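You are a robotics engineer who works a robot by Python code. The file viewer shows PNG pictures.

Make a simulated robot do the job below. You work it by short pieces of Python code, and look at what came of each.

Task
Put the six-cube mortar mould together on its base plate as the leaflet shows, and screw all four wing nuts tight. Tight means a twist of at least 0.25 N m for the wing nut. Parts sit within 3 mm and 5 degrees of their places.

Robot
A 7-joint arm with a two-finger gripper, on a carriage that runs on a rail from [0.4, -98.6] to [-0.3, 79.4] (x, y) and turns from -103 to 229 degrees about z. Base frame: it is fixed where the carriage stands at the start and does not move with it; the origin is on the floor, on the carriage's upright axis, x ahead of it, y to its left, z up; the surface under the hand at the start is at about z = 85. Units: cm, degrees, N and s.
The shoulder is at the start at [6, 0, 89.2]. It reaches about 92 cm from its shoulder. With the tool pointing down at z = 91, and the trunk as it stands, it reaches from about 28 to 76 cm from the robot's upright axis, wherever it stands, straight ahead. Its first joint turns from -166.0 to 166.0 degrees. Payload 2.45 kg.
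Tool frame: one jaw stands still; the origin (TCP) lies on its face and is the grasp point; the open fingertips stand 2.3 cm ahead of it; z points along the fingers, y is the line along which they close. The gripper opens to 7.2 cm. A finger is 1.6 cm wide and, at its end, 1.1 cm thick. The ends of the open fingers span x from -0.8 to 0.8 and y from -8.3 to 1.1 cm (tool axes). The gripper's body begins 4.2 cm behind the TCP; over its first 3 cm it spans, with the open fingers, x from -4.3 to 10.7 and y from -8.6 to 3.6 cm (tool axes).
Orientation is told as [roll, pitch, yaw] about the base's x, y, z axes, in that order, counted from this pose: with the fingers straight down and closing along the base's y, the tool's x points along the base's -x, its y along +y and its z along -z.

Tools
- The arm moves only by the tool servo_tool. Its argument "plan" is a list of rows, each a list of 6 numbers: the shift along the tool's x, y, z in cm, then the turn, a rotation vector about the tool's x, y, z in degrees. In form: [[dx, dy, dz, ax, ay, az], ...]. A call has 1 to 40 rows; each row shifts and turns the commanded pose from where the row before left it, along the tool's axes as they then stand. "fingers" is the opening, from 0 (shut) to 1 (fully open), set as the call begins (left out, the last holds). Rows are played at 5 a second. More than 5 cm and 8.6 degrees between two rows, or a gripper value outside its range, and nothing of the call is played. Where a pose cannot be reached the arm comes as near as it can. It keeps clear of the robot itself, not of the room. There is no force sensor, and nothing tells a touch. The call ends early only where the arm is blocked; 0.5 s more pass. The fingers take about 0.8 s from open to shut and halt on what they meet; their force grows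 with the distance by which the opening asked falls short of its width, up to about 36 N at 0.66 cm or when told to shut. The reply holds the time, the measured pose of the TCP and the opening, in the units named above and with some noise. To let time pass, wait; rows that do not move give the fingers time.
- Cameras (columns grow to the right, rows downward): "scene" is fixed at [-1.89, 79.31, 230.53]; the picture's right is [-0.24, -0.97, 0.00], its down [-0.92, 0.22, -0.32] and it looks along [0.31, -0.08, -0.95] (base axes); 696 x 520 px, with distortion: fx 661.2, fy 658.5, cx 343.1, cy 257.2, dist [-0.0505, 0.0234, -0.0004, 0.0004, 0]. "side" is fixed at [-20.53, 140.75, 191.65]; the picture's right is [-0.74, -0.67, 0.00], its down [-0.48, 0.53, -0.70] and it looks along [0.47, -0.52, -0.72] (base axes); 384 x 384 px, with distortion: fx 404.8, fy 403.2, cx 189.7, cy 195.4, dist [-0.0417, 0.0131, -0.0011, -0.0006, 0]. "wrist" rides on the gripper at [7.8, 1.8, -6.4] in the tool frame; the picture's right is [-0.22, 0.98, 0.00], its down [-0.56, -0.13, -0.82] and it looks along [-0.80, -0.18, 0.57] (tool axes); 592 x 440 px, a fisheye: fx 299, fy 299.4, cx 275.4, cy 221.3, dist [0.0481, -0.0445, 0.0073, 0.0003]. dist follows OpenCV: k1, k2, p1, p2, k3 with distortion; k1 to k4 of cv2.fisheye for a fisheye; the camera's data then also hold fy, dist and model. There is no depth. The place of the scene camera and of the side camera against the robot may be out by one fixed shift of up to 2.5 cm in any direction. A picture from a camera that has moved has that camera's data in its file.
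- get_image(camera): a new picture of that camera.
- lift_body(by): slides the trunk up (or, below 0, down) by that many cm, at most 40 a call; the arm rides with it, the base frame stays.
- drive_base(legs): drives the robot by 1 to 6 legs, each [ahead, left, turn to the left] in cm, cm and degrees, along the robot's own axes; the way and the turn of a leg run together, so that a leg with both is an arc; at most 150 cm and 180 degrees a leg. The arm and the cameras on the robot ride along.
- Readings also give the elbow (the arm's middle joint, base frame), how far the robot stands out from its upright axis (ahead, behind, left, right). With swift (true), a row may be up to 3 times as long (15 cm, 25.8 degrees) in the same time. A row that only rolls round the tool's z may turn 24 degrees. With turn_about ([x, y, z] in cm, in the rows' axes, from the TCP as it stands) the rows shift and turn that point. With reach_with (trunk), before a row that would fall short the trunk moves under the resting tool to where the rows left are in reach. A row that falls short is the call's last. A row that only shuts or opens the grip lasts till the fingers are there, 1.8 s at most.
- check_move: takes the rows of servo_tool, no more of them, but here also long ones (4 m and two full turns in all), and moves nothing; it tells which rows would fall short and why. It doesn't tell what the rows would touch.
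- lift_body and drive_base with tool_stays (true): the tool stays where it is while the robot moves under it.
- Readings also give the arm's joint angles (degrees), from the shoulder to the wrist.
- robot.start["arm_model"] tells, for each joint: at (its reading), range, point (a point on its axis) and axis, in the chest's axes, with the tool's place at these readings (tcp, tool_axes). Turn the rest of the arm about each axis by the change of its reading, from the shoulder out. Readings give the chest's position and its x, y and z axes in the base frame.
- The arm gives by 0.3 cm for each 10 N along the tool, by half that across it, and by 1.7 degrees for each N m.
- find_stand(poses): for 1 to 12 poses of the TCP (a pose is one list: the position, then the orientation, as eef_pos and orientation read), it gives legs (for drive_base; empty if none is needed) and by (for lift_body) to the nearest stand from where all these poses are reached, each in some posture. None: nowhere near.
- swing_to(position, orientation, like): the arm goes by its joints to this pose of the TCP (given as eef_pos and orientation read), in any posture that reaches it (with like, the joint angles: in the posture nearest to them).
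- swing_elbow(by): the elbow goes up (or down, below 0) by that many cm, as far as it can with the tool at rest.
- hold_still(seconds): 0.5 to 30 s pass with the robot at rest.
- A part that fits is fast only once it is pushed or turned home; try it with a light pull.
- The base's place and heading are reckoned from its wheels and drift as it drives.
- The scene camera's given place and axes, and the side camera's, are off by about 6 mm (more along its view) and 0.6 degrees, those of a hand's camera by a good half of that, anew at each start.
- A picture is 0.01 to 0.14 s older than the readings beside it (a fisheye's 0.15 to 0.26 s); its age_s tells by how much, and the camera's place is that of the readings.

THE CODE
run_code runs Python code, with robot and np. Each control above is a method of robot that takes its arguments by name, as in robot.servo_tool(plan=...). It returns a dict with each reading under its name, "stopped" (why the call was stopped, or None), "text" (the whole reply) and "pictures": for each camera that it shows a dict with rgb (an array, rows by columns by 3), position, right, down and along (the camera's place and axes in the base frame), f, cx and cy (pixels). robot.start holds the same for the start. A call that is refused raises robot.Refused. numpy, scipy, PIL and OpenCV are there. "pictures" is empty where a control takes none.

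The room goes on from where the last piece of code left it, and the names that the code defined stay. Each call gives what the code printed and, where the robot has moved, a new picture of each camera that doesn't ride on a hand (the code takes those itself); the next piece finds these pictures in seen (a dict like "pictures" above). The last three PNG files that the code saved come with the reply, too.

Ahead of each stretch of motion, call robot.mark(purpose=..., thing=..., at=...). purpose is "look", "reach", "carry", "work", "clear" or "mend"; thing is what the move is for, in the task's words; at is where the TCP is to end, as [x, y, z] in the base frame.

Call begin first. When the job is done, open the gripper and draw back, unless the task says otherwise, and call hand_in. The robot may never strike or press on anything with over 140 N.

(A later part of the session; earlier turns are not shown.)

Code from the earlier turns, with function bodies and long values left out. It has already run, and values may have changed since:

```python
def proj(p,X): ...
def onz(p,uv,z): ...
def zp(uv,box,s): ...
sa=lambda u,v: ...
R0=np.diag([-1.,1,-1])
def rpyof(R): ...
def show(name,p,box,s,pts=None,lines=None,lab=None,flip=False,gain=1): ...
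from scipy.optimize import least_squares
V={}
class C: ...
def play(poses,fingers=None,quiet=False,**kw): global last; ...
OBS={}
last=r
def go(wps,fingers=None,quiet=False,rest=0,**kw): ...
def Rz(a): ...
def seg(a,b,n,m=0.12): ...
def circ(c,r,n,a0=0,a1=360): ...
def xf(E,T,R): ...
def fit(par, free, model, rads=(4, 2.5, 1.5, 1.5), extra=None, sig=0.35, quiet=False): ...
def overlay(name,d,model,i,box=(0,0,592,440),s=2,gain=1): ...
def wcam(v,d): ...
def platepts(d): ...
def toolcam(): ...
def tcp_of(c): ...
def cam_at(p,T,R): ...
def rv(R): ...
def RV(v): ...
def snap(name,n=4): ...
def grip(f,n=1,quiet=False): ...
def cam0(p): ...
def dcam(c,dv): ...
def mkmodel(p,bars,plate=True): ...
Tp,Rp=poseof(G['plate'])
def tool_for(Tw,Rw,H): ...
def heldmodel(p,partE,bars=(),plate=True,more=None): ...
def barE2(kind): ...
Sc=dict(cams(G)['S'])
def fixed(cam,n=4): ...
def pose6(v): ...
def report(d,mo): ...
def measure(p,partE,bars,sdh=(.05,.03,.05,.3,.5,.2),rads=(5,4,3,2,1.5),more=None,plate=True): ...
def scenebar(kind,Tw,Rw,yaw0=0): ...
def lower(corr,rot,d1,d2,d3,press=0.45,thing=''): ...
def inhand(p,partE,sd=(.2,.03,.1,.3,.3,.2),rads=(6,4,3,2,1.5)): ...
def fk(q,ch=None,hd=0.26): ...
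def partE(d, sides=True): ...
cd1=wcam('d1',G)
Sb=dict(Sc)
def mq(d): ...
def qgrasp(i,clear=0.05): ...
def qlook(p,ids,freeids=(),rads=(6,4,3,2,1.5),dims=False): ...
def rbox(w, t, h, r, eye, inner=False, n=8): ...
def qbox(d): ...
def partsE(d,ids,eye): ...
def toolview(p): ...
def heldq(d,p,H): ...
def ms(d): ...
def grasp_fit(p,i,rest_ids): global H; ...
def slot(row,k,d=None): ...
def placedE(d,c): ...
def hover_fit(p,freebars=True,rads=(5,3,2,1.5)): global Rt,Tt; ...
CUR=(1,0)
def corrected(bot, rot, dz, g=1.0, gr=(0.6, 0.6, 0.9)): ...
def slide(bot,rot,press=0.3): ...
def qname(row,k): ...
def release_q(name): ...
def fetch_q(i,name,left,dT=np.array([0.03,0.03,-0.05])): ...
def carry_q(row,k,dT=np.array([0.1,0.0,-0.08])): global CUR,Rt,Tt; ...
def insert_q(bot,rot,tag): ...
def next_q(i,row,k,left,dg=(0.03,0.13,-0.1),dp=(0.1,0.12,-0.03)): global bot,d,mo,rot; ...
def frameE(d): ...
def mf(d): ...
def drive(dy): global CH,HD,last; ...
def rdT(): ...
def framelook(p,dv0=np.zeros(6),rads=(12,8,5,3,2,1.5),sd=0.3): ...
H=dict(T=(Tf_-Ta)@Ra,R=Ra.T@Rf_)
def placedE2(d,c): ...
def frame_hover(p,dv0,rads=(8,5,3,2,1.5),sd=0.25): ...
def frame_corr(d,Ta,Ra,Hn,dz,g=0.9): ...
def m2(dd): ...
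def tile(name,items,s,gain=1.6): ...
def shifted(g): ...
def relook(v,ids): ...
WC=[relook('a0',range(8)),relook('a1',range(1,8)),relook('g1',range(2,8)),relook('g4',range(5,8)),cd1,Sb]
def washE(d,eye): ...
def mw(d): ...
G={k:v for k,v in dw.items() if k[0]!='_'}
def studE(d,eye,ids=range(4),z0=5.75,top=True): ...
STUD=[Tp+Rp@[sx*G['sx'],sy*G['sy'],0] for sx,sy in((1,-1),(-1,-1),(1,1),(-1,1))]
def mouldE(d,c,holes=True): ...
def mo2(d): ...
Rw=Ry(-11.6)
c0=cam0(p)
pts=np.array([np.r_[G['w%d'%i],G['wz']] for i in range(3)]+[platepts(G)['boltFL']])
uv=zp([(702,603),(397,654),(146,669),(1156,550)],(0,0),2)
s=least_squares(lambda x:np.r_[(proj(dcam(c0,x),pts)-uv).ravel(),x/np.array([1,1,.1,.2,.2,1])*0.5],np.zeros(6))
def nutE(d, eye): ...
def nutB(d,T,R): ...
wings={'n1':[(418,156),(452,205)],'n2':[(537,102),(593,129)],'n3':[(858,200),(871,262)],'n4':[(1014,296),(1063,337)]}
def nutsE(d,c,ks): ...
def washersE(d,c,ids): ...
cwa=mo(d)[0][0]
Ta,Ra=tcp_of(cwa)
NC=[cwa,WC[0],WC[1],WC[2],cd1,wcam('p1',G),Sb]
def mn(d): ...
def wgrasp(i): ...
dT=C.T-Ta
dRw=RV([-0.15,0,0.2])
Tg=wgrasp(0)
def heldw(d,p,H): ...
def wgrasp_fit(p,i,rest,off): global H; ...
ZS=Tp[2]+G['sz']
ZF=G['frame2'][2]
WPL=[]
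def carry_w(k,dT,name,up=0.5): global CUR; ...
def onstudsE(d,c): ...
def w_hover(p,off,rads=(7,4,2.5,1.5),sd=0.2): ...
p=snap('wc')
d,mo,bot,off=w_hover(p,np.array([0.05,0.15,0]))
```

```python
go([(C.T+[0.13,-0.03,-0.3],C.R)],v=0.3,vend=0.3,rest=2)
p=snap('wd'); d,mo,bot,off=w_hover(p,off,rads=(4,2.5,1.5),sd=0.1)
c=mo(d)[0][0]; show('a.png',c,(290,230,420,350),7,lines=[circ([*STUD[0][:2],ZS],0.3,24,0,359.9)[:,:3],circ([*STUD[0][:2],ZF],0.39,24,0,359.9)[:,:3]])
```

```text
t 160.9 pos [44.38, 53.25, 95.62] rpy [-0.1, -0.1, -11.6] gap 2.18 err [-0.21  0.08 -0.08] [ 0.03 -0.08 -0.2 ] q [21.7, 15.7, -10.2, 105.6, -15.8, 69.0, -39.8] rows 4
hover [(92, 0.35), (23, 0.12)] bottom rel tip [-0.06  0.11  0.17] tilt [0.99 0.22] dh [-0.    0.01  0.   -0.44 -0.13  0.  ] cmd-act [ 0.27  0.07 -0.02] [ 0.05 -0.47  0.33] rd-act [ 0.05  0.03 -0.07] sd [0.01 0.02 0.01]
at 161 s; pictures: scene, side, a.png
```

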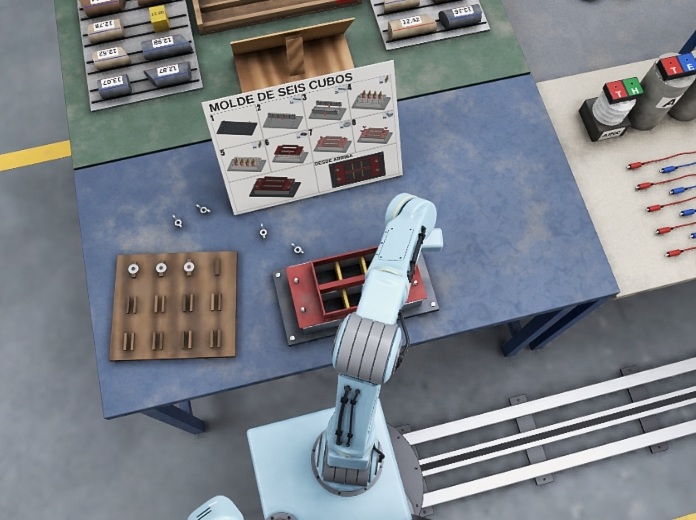

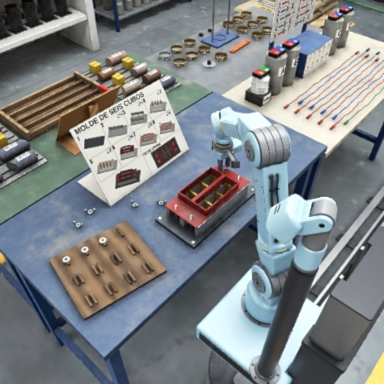

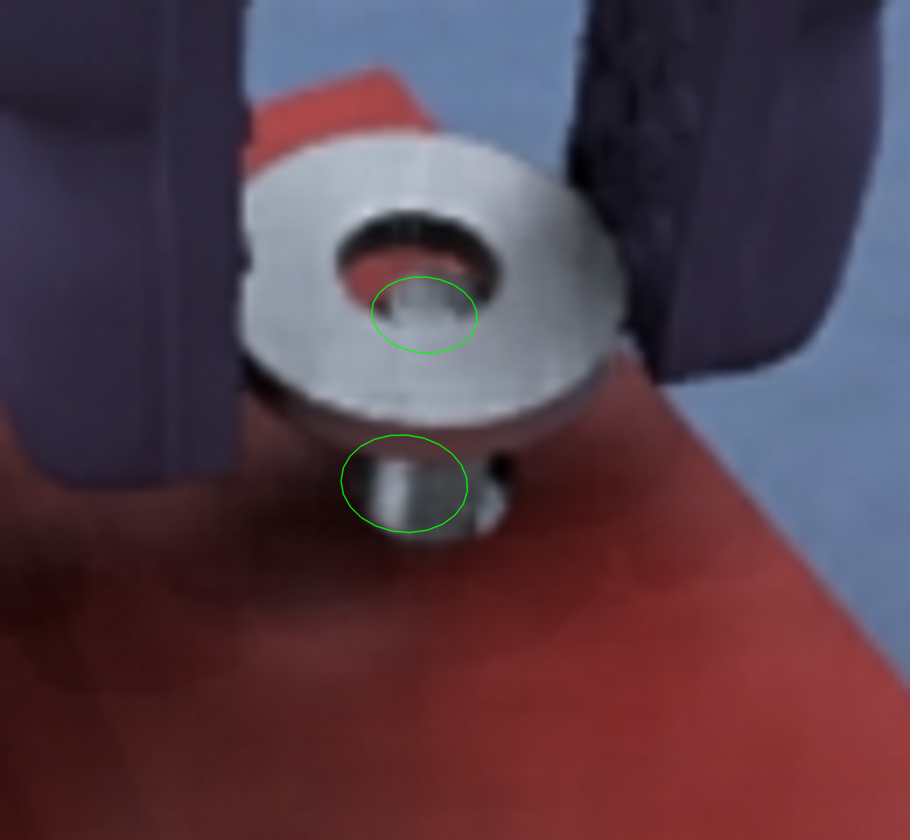

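```python
def w_hover(p,off,rads=(8,6,4,2.5,1.5),sd=0.2,starts=((0,0,0),(0,.13,0),(0,-.13,0))):
    c0=cam0(p); pr=rdT()-off; best=None
    def mo(d):
        c=dcam(c0,d['dv']); T,R=tcp_of(c); hv,Th,Rh=heldw(d,p,H); E,B=mouldE(d,c,holes=False); hb=[(T+R@Th,R@Rh@Rz(a),[-1.17,-.5,-.36],[1.17,.5,.06]) for a in(0,45,90,135)]
        Es=studE(d,c['position'],z0=5.9); return [(c,np.vstack([E,Es,Es]),B+hb+onstudsE(d,c)[1],p['mask']),hv]
    for s0 in starts:
        d=fit(dict(G,dv=np.r_[pr+s0-p['T'],0,0,0.0],dh=np.zeros(6)),dict(dv=np.array([sd]*3+[.2]*3),dh=np.array([.03,.02,.03,1,3,.01])),mo,rads=rads,quiet=True)
        sc=d['_fit'][0][0]/(0.3+d['_fit'][0][1])
        if best is None or sc>best[0]: best=(sc,d)
        if d['_fit'][0][1]<0.27 and d['_fit'][0][0]>110: break
    d=best[1]
    Ta,Ra=tcp_of(dcam(c0,d['dv'])); _,Th,Rh=heldw(d,p,H); bot=Ta+Ra@(Th+Rh@[0,0,-.29])-np.r_[STUD[CUR][:2],ZS]
    print('hover',d['_fit'],'bottom rel tip',np.round(bot,3),'tilt',rv(Ra@Rh)[:2],'dh',d['dh'],'cmd-act',C.T-Ta,rv(C.R@Ra.T),'rd-act',rdT()-Ta); return d,mo,bot,rdT()-Ta
d,mo,bot,off=w_hover(p,np.array([0.05,0.0,-0.1]))
c=mo(d)[0][0]; show('a.png',c,(290,230,420,350),7,lines=[circ([*STUD[0][:2],ZS],0.3,24,0,359.9)[:,:3],circ([*STUD[0][:2],ZF],0.39,24,0,359.9)[:,:3]]); overlay('b.png',d,mo,0,(0,110,592,440),2)
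for v in('wc','wd'): print(fk(V[v]['q'],CH,HD)[0]-V[v]['cT'],V[v]['T']-V[v]['cT'])
```

```text
hover [(116, 0.21), (23, 0.12)] bottom rel tip [-0.    0.19  0.11] tilt [ 1.08 -0.23] dh [-0.    0.01  0.   -0.44 -0.13  0.  ] cmd-act [ 0.24 -0.01  0.04] [ 0.01 -0.02  0.35] rd-act [ 0.01 -0.04 -0.01]
[-0.24 -0.07 -0.18] [-0.17 -0.11 -0.19]
[-0.24 -0.11 -0.04] [-0.21  0.08 -0.08]
at 161 s; pictures: a.png, b.png
```

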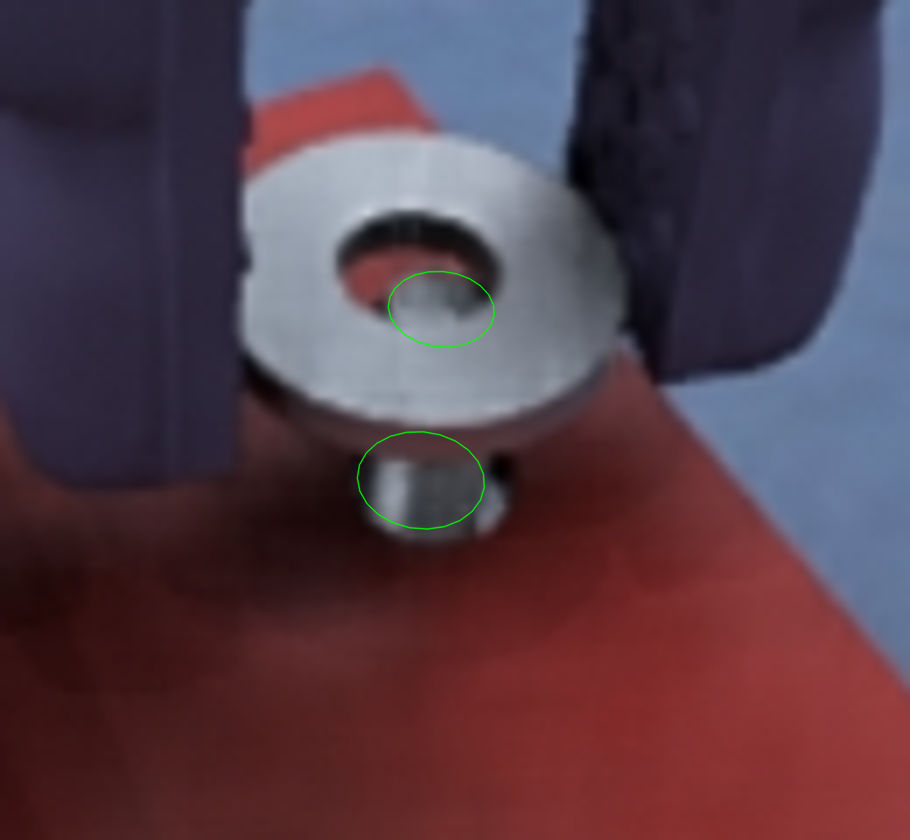

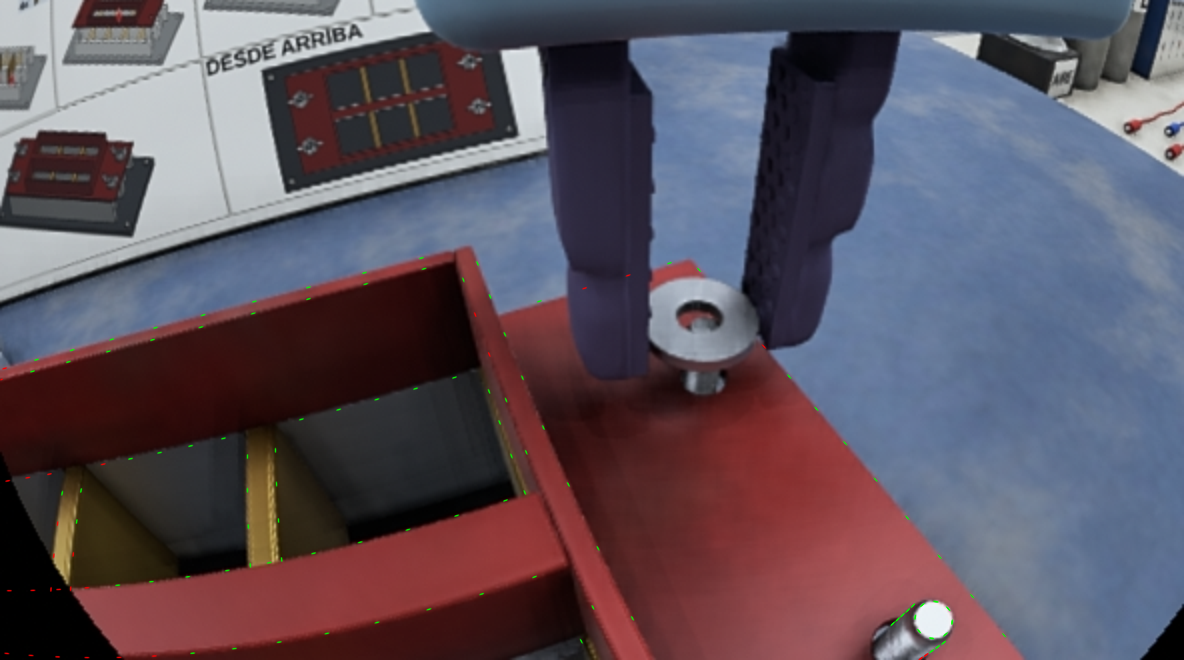

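```python
def rdT():
    t,_=fk(last['joint angles'],CH,HD); return 0.4*t+0.6*np.array(last['eef_pos'])
def nudge(v,n=2,rest=2): t=C.T.copy(); play([(t+np.array(v)*(k+1)/n,C.R) for k in range(n)]+[(t+v,C.R)]*rest)
nudge([0,-0.14,0])
p=snap('we'); d,mo,bot,off=w_hover(p,np.array([0.03,0.03,-0.05]))
def studview(name,c,k): show(name,c,(290,230,420,350),6,lines=[circ([*STUD[k][:2],ZS],0.3,24,0,359.9)[:,:3]])
studview('a.png',mo(d)[0][0],0)
```

```text
t 161.8 pos [44.37, 53.13, 95.44] rpy [-0.1, -0.1, -11.6] gap 2.18 err [-0.22  0.1  -0.26] [ 0.03 -0.08 -0.2 ] q [21.8, 15.8, -10.2, 105.6, -15.8, 69.1, -40.0] rows 4
hover [(115, 0.23), (24, 0.16)] bottom rel tip [-0.02  0.03  0.12] tilt [ 1.08 -0.21] dh [-0.    0.01  0.   -0.48 -0.1   0.  ] cmd-act [0.26 0.01 0.03] [ 0.06 -0.01  0.33] rd-act [ 0.01  0.07 -0.17]
at 162 s; pictures: scene, side, a.png
```

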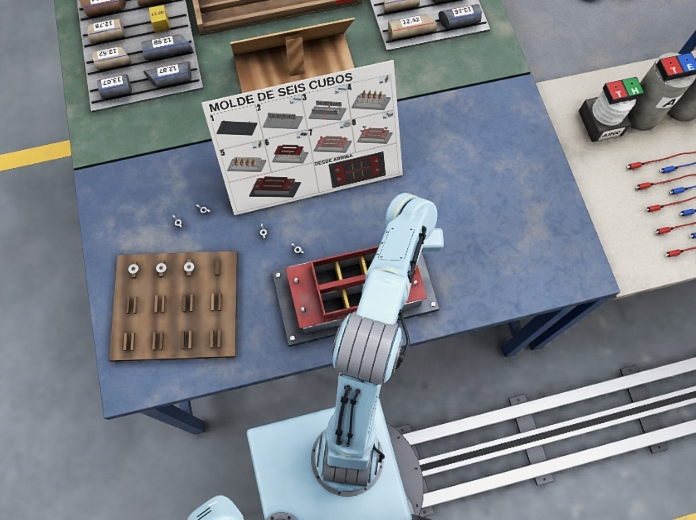

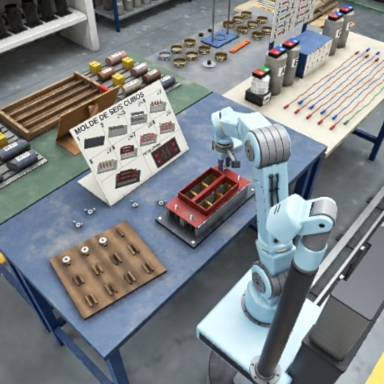

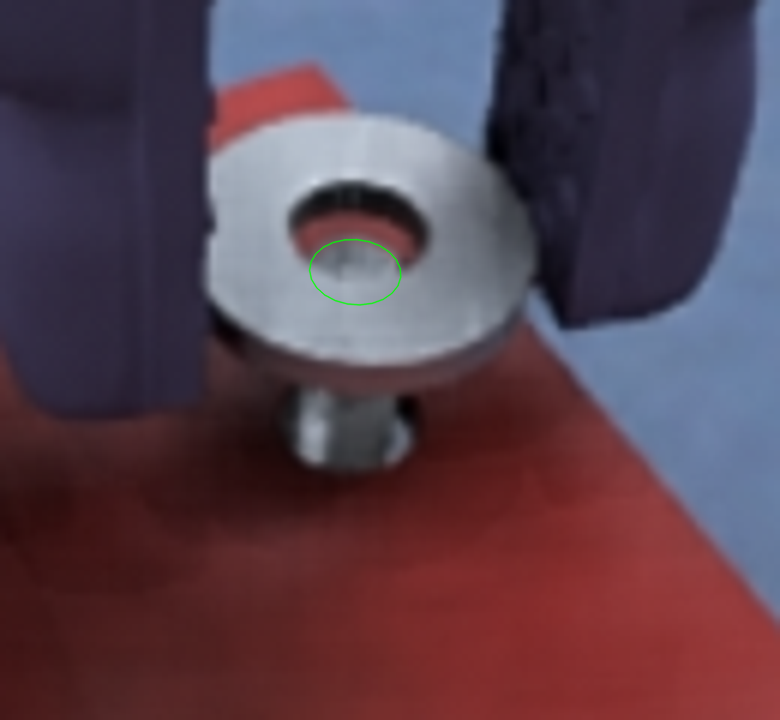

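```python
def thread_w(bot):
    dz=bot[2]+(ZS-ZF)-(2.05-H['T'][2]-0.29)-0.12; t=C.T+[-0.5*bot[0],-0.5*bot[1],0]; z1=bot[2]+0.3
    zs=list(np.linspace(0,z1,max(2,int(np.ceil(z1/0.22)))+1)[1:])+list(np.linspace(z1,dz,4)[1:])
    play([(t+[0,0,-z],C.R) for z in zs]+[(t+[0,0,-dz],C.R)])
thread_w(bot); p=snap('wf'); show('a.png',p,(270,200,440,350),5)
```

```text
t 163.1 pos [44.33, 52.97, 94.17] rpy [-0.2, -0.1, -11.6] gap 2.18 err [-0.27 -0.04 -0.21] [-0.07 -0.06 -0.2 ] q [21.9, 16.6, -10.2, 106.8, -14.7, 66.5, -39.5] rows 6
at 163 s; pictures: scene, side, a.png
```

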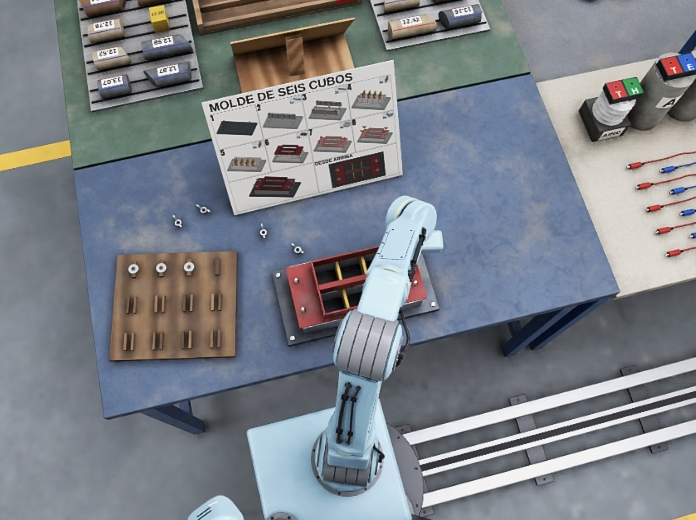

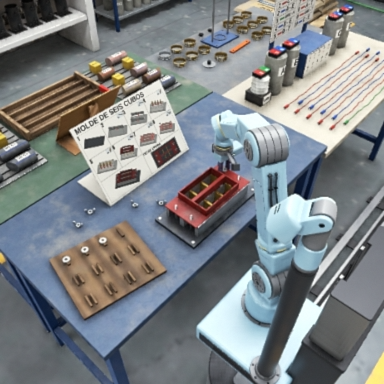

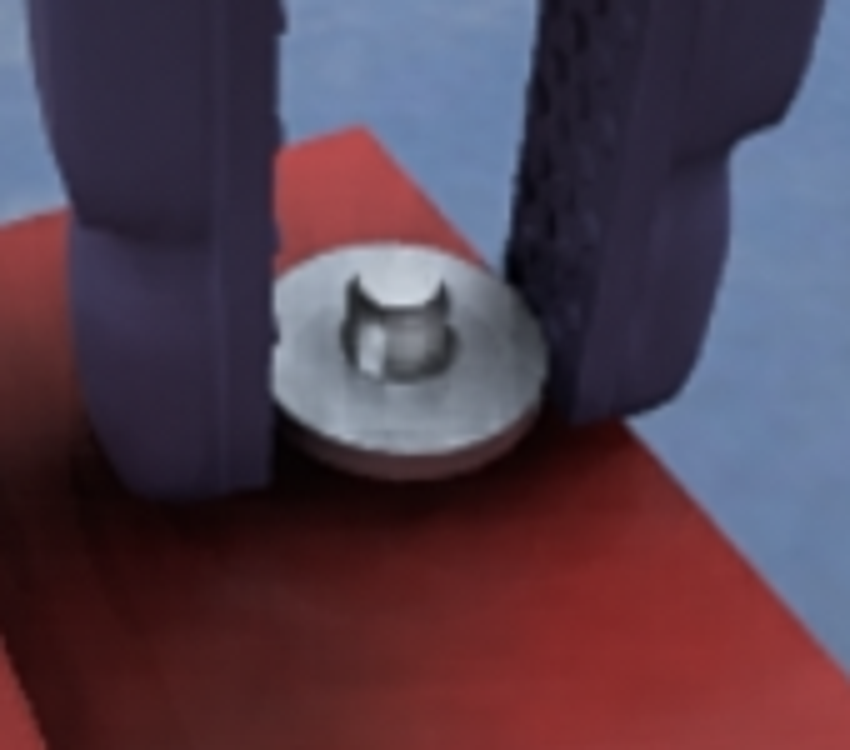

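```python
def release_w(name):
    robot.mark(purpose='clear',thing=name,at=(C.T+[0,0.3,4]).tolist())
    t=C.T.copy(); play([(t,C.R),(t+C.R[:,1]*0.1,C.R),(t+C.R[:,1]*0.25+[0,0,0.05],C.R)],fingers=0.46,quiet=True); WPL.append(CUR)
def fetch_w(i,name,dT):
    Tg=wgrasp(i)+dT; Rg=dRw@Rw; robot.mark(purpose='reach',thing=name,at=Tg.tolist())
    t=C.T.copy(); hi=98.8; u=(Tg-t)*[1,1,0]; L=np.linalg.norm(u); u/=L; y=Rw[:,1]
    a=t+u*1.5; a[2]=hi; m=Tg-u*min(12,L*0.5); m[2]=hi
    go([(t+[0,0,2.6],C.R),(a,C.R),(m,Rg),(Tg+y*0.35+[0,0,3],Rg),(Tg+y*0.3+[0,0,0.4],Rg),(Tg,Rg)],blend=0.8,vend=0.35)
    grip(0.26,3); p=snap('wg%d'%i); return wgrasp_fit(p,i,list(range(i+1,4)),np.array([-0.05,0.2,-0.03]))
release_w('first washer')
d,mo=fetch_w(1,'second washer',np.array([-0.01,0.28,-0.1])); overlay('b.png',d,mo,0,(270,220,440,340),4)
if 2.05<last['finger_gap']<2.35 and 1.3<H['T'][2]<1.8:
    carry_w(1,np.array([0.22,0.1,-0.02]),'second washer',up=0.4)
    p=snap('wh1'); d,mo,bot,off=w_hover(p,np.array([0.03,0.05,-0.1])); overlay('a.png',d,mo,0,(0,110,592,440),2)
```

```text
t 167.9 pos [55.04, 101.42, 89.19] rpy [-0.1, -0.1, -11.6] gap 3.34 err [-0.03 -0.16  0.17] [ 0.03 -0.08 -0.2 ] q [-24.2, 34.6, 5.2, 85.7, -22.9, 70.2, 23.2] rows 16
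t 169.0 pos [55.03, 101.44, 89.17] rpy [-0.1, -0.1, -11.6] gap 2.18 err [-0.04 -0.14  0.15] [ 0.03 -0.08 -0.2 ] q [-24.2, 34.7, 5.2, 85.7, -22.9, 70.2, 23.2] rows 3
grasp [(24, 0.1), (72, 0.08)] H [-0.01 -1.2   1.68] [-0.09  0.02 -0.  ] cmd-act [-0.05  0.46 -0.25] rd-act [-0.06  0.26 -0.08]
t 172.7 pos [37.67, 53.11, 95.94] rpy [-0.1, -0.1, -11.6] gap 2.18 err [-0.21  0.06 -0.08] [ 0.03 -0.08 -0.2 ] q [20.2, 8.6, -16.4, 115.4, -15.0, 66.0, -43.9] rows 18
hover [(175, 0.28), (24, 0.17)] bottom rel tip [ 0.1  -0.09  0.34] tilt [ 0.11 -0.18] dh [ 0.    0.   -0.   -0.22 -0.   -0.  ] cmd-act [0.12 0.19 0.05] [0.07 0.15 0.4 ] rd-act [-0.05  0.21 -0.07]
at 173 s; pictures: scene, side, b.png, a.png
```

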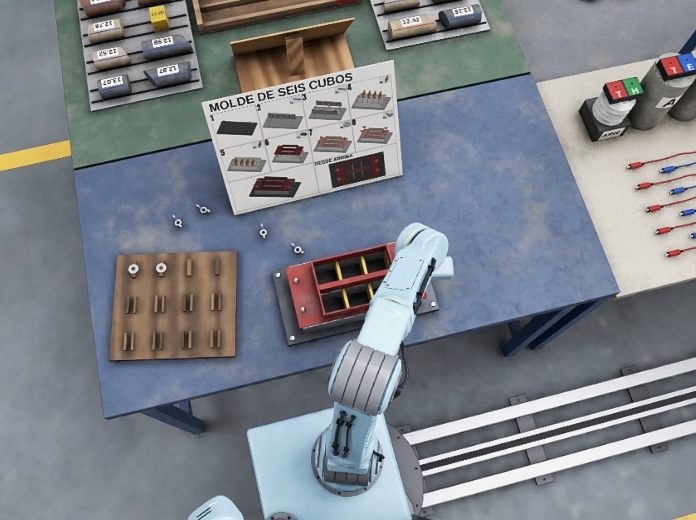

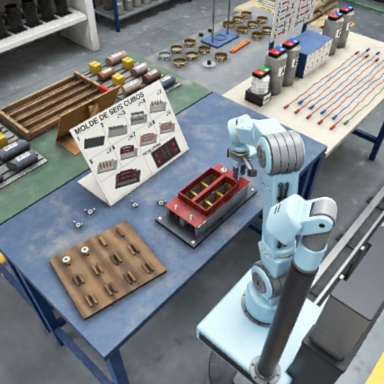

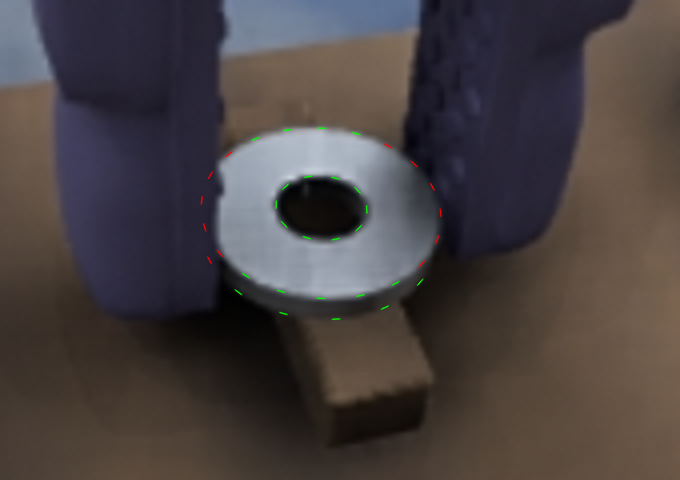

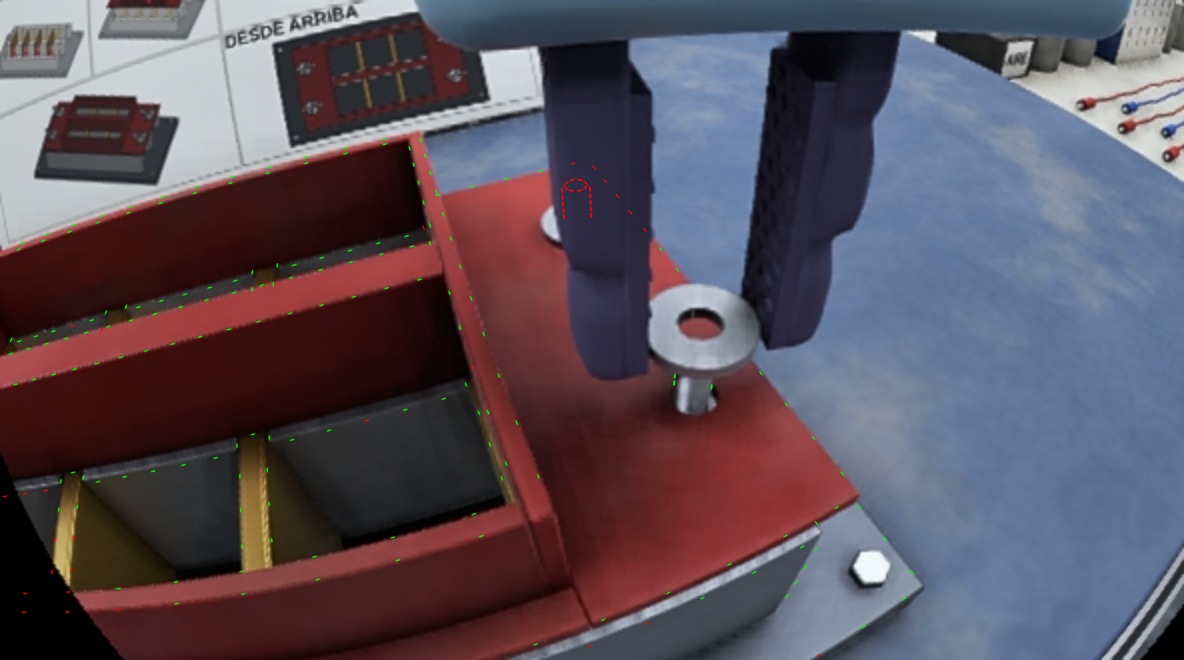

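```python
def centre_w(bot,off,tag,tol=0.07):
    global d,mo
    for k in range(3):
        if np.hypot(*bot[:2])<tol and k>0 or np.hypot(*bot[:2])<tol*0.8: return bot,True
        nudge([-0.85*bot[0],-0.85*bot[1],-max(0,bot[2]-0.15)])
        p=snap(tag); d,mo,bot,off=w_hover(p,np.array([0.0,0.1,-0.08]))
    return bot,np.hypot(*bot[:2])<tol
bot,ok=centre_w(bot,off,'wi1'); studview('b.png',mo(d)[0][0],CUR)
if ok: thread_w(bot); p=snap('wj1'); show('a.png',p,(270,200,440,350),4)
```

```text
t 173.6 pos [37.7, 53.12, 95.58] rpy [-0.1, -0.1, -11.6] gap 2.18 err [-0.09 -0.01 -0.26] [ 0.03 -0.08 -0.2 ] q [20.1, 8.4, -16.4, 115.8, -15.0, 65.7, -43.6] rows 4
hover [(160, 0.32), (23, 0.18)] bottom rel tip [-0.01  0.15  0.16] tilt [ 0.21 -0.11] dh [ 0.    0.   -0.   -0.28  0.07  0.  ] cmd-act [0.14 0.03 0.04] [0.03 0.15 0.37] rd-act [ 0.03  0.02 -0.13]
t 174.5 pos [37.64, 53.05, 95.75] rpy [-0.1, -0.1, -11.6] gap 2.18 err [-0.15  0.05 -0.08] [ 0.03 -0.08 -0.2 ] q [20.3, 8.5, -16.5, 115.7, -15.0, 65.7, -43.9] rows 4
hover [(155, 0.31), (23, 0.18)] bottom rel tip [-0.03  0.02  0.17] tilt [ 0.13 -0.31] dh [ 0.    0.   -0.   -0.32 -0.03  0.  ] cmd-act [0.17 0.03 0.02] [0.15 0.24 0.45] rd-act [-0.    0.03 -0.05]
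t 176.1 pos [37.71, 52.89, 94.27] rpy [-0.1, -0.1, -11.6] gap 2.18 err [-0.1  -0.1  -0.09] [ 0.03 -0.08 -0.2 ] q [20.5, 9.5, -16.4, 117.1, -13.6, 62.8, -43.4] rows 7
at 176 s; pictures: scene, side, b.png, a.png
```

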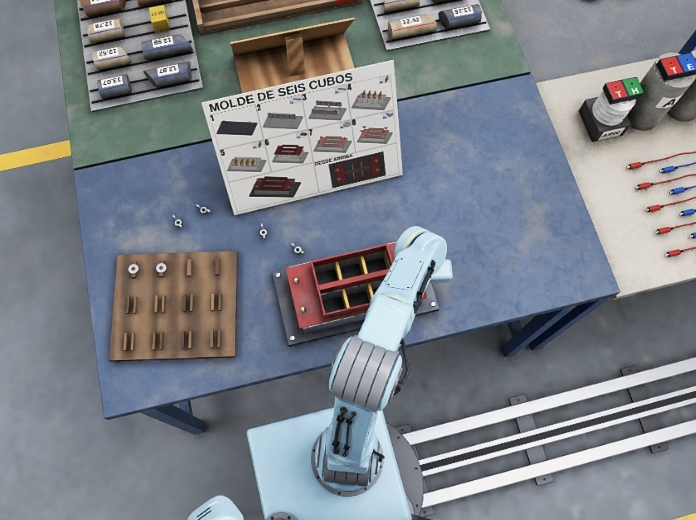

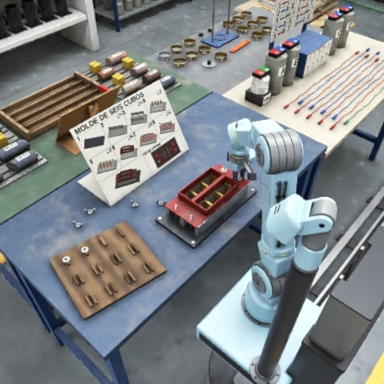

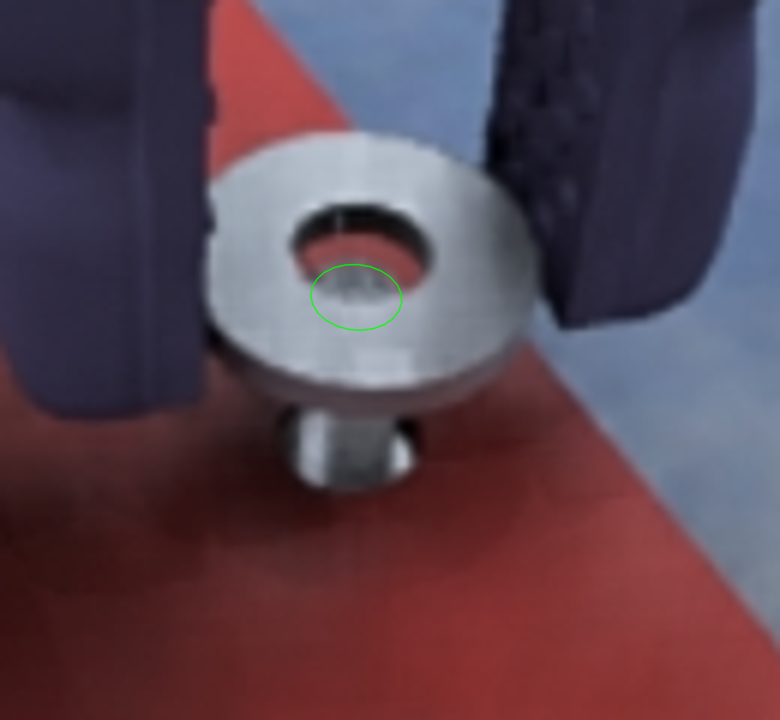

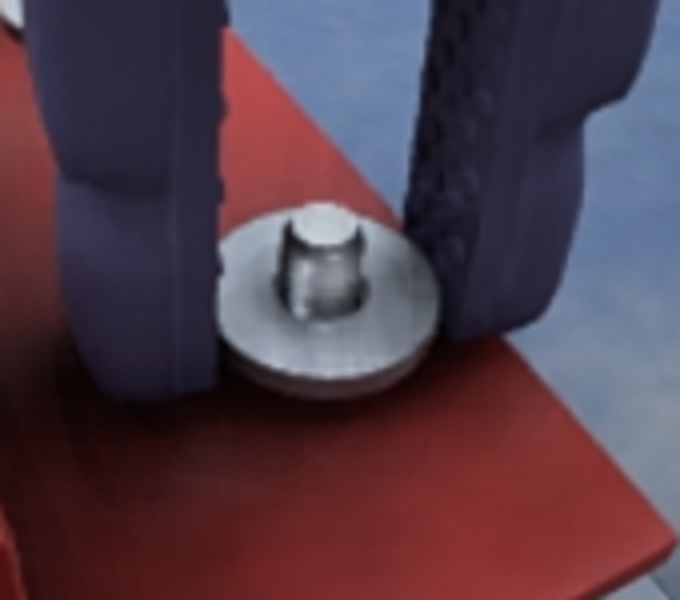

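```python
def release_w(name):
    robot.mark(purpose='clear',thing=name,at=(C.T+[0,0.3,4]).tolist())
    t=C.T.copy(); play([(t,C.R),(t+C.R[:,1]*0.1,C.R),(t+C.R[:,1]*0.25+[0,0,0.05],C.R)],fingers=0.44,quiet=True); WPL.append(CUR)
release_w('second washer')
d,mo=fetch_w(2,'third washer',np.array([-0.04,0.42,-0.22])); overlay('b.png',d,mo,0,(270,220,440,340),3)
if 2.05<last['finger_gap']<2.35 and 1.3<H['T'][2]<1.8:
    carry_w(2,np.array([0.08,0.22,-0.03]),'third washer',up=0.35)
    p=snap('wh2'); d,mo,bot,off=w_hover(p,np.array([0.0,0.15,-0.08])); overlay('a.png',d,mo,0,(0,110,592,440),2)
```

```text
t 181.3 pos [56.4, 108.0, 89.05] rpy [-0.1, -0.1, -11.6] gap 3.19 err [0.1  0.02 0.15] [ 0.03 -0.08 -0.2 ] q [-28.9, 41.1, 6.1, 73.8, -26.3, 77.1, 26.0] rows 18
t 182.2 pos [56.4, 108.0, 89.06] rpy [-0.1, -0.1, -11.6] gap 2.21 err [0.1  0.02 0.16] [ 0.03 -0.08 -0.2 ] q [-28.9, 41.0, 6.1, 73.8, -26.3, 77.1, 26.0] rows 3
grasp [(23, 0.11), (34, 0.08)] H [-0.02 -1.21  1.55] [-0.99 -0.    0.  ] cmd-act [-0.13  0.37 -0.25] rd-act [-0.02  0.29 -0.05]
t 185.1 pos [44.37, 78.16, 95.89] rpy [-0.1, -0.2, -11.6] gap 2.21 err [-0.1  -0.21  0.05] [ 0.01 -0.18 -0.2 ] q [-4.9, 8.2, -0.7, 115.2, -18.0, 66.1, -1.6] rows 14
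hover [(185, 0.19), (21, 0.15)] bottom rel tip [-0.03 -0.05  0.56] tilt [ 1.55 -0.15] dh [ 0.    0.    0.   -0.42  0.17 -0.  ] cmd-act [ 0.11  0.28 -0.25] [-0.26  0.18  0.07] rd-act [ 0.    0.05 -0.15]
at 185 s; pictures: scene, side, b.png, a.png
```

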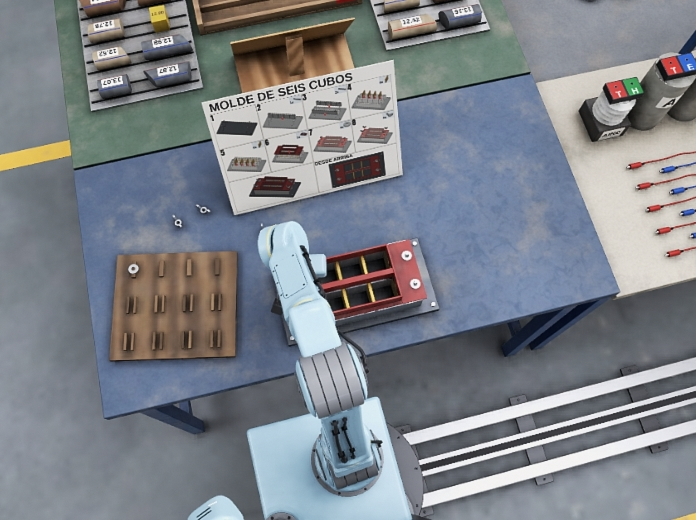

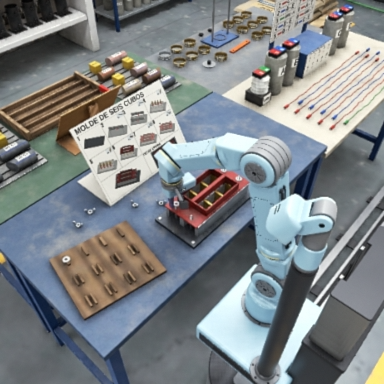

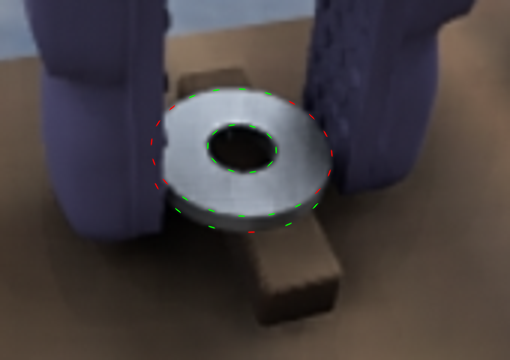

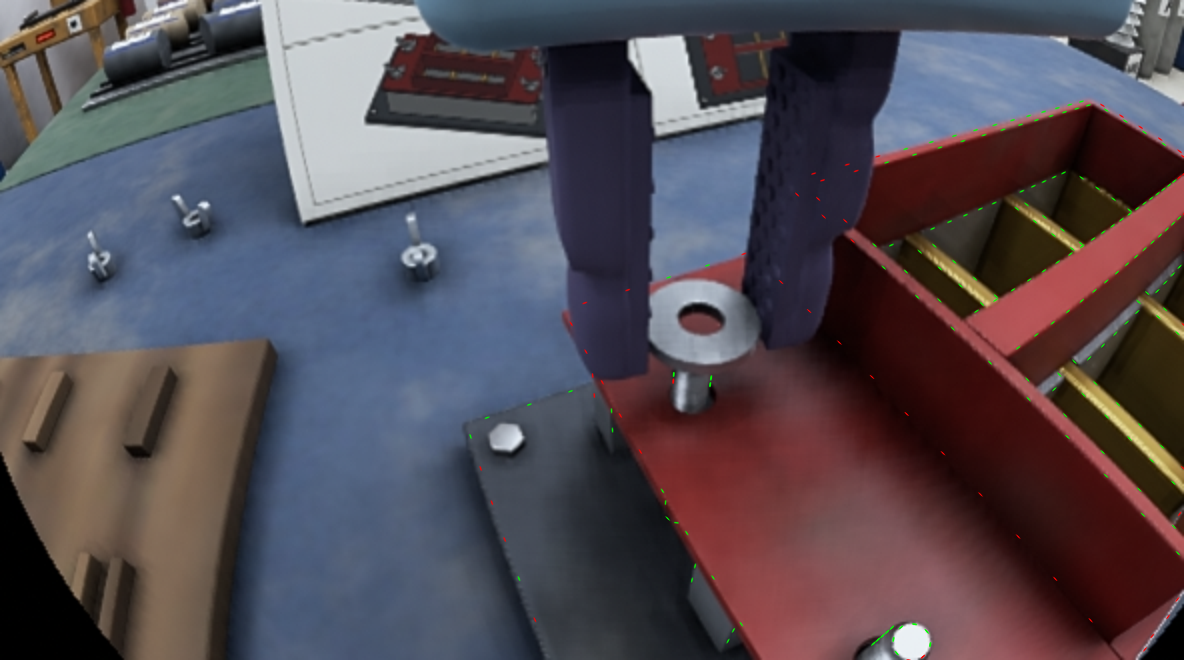

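```python
thread_w(bot*[1,0,1]); p=snap('wj2'); show('a.png',p,(270,200,440,350),4)
```

```text
t 186.9 pos [44.36, 78.2, 94.17] rpy [-0.1, -0.2, -11.6] gap 2.21 err [-0.12 -0.17  0.07] [ 0.01 -0.18 -0.2 ] q [-4.9, 9.6, -0.6, 117.0, -16.8, 62.3, -0.3] rows 8
at 187 s; pictures: scene, side, a.png
```

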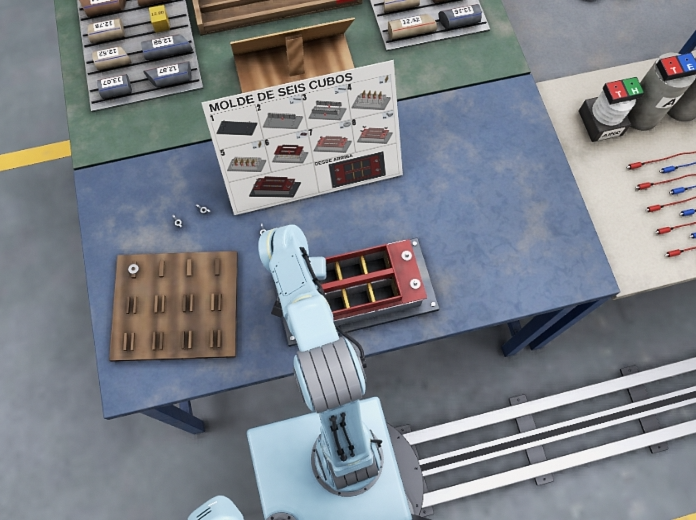

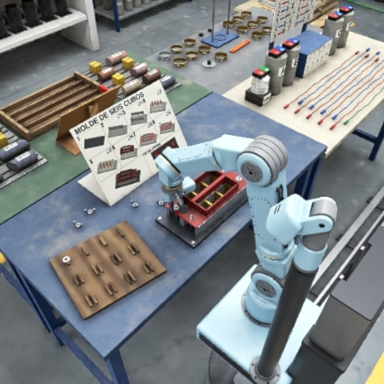

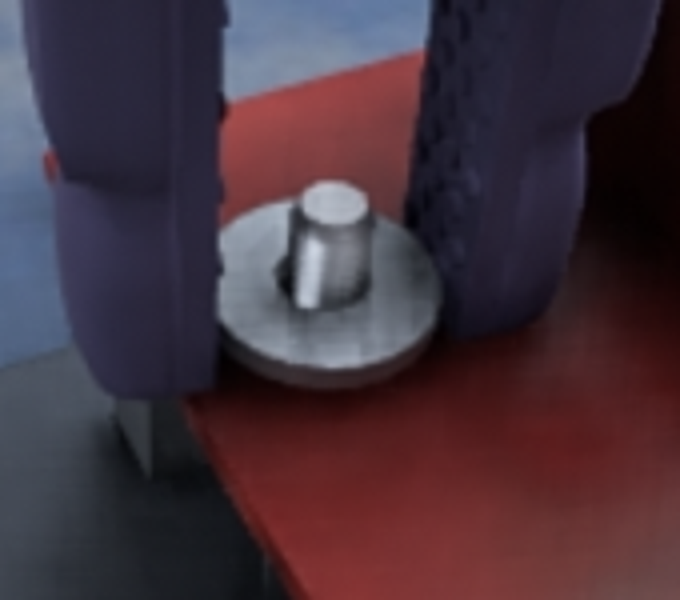

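```python
release_w('third washer')
d,mo=fetch_w(3,'fourth washer',np.array([-0.12,0.45,-0.27])); overlay('b.png',d,mo,0,(270,220,440,340),3)
if 2.05<last['finger_gap']<2.35 and 1.3<H['T'][2]<1.8:
    carry_w(3,np.array([0.1,0.24,-0.2]),'fourth washer',up=0.35)
    p=snap('wh3'); d,mo,bot,off=w_hover(p,np.array([0.0,0.1,-0.12])); overlay('a.png',d,mo,0,(0,110,592,440),2)
```

```text
t 191.3 pos [57.57, 114.11, 88.92] rpy [-0.1, -0.1, -11.6] gap 3.2 err [ 0.07 -0.17  0.07] [ 0.03 -0.08 -0.2 ] q [-33.8, 48.8, 5.9, 58.8, -29.8, 86.2, 26.3] rows 14
t 192.3 pos [57.57, 114.1, 88.93] rpy [-0.1, -0.1, -11.6] gap 2.19 err [ 0.07 -0.18  0.08] [ 0.03 -0.08 -0.2 ] q [-33.8, 48.8, 5.9, 58.8, -29.8, 86.2, 26.4] rows 3
grasp [(22, 0.17)] H [-0.21 -1.2   1.32] [-0.41  0.43  0.  ] cmd-act [-0.02  0.4  -0.08] rd-act [ 0.02  0.23 -0.02]
t 195.6 pos [37.19, 78.37, 95.56] rpy [-0.1, -0.1, -11.6] gap 2.19 err [-0.32 -0.04  0.13] [ 0.03 -0.08 -0.2 ] q [-8.8, -0.7, -3.0, 127.0, -17.0, 62.7, 1.2] rows 16
hover [(218, 0.28), (23, 0.15)] bottom rel tip [-0.04  0.15  0.37] tilt [0.54 0.34] dh [ 0.    0.   -0.   -0.21  0.06  0.  ] cmd-act [ 0.14  0.09 -0.22] [-0.01  0.07  0.2 ] rd-act [-0.16  0.05 -0.08]
at 196 s; pictures: scene, side, b.png, a.png
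```

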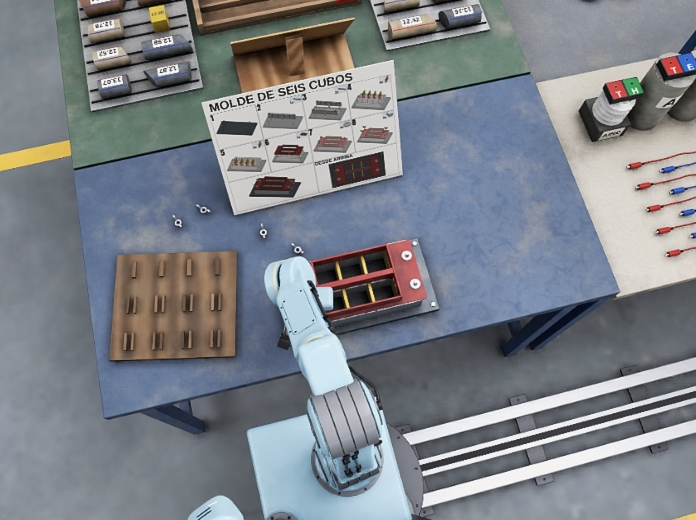

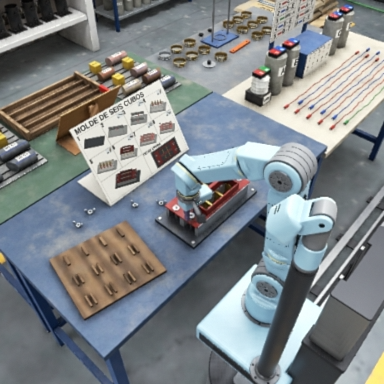

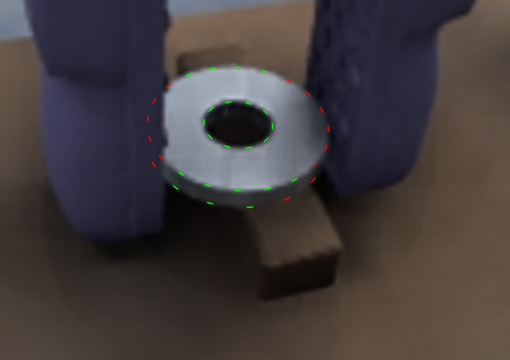

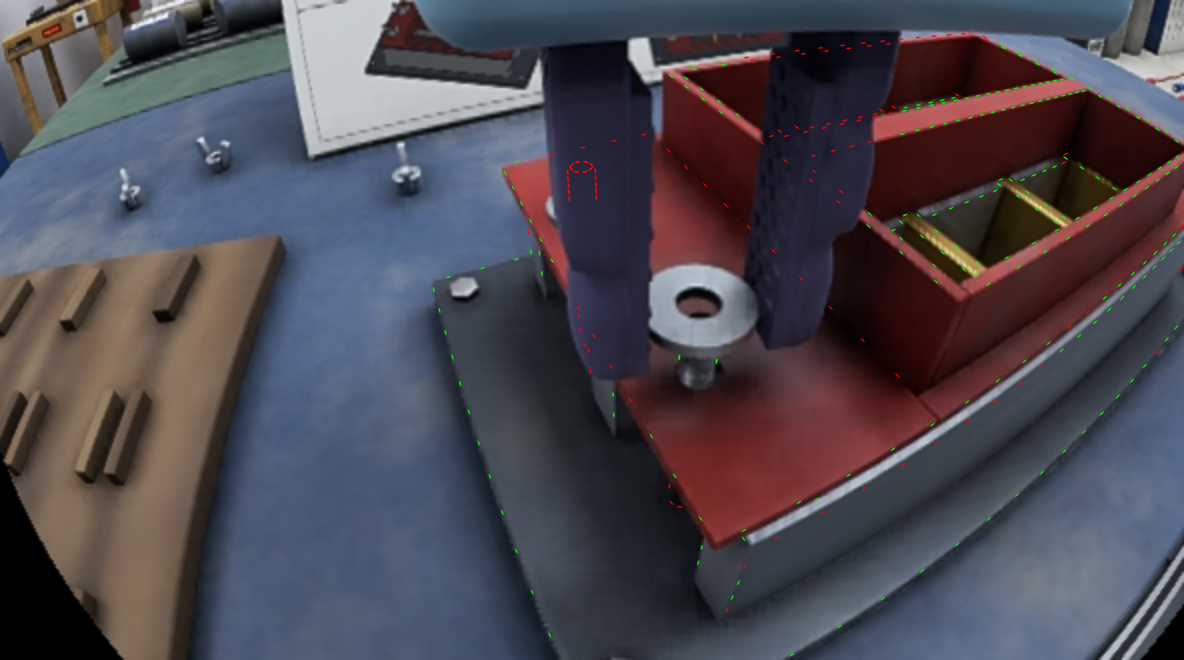

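```python
bot,ok=centre_w(bot,off,'wi3',tol=0.085); studview('b.png',mo(d)[0][0],CUR)
if ok: thread_w(bot); p=snap('wj3'); show('a.png',p,(270,200,440,350),4)
```

```text
t 196.5 pos [37.39, 78.21, 95.34] rpy [-0.1, -0.1, -11.6] gap 2.19 err [-0.15 -0.07  0.13] [ 0.03 -0.08 -0.2 ] q [-8.7, -0.4, -3.1, 127.0, -16.9, 62.3, 1.1] rows 4
hover [(211, 0.26), (23, 0.13)] bottom rel tip [0.07 0.01 0.08] tilt [0.52 0.33] dh [ 0.    0.   -0.   -0.25 -0.01  0.  ] cmd-act [ 0.06  0.11 -0.15] [0.04 0.01 0.27] rd-act [-0.1   0.05  0.01]
t 197.8 pos [37.42, 78.16, 94.22] rpy [-0.1, -0.1, -11.6] gap 2.19 err [-0.09 -0.12  0.02] [ 0.03 -0.08 -0.2 ] q [-8.6, 0.5, -3.2, 128.3, -16.0, 59.7, 1.6] rows 6
at 198 s; pictures: scene, side, b.png, a.png
```

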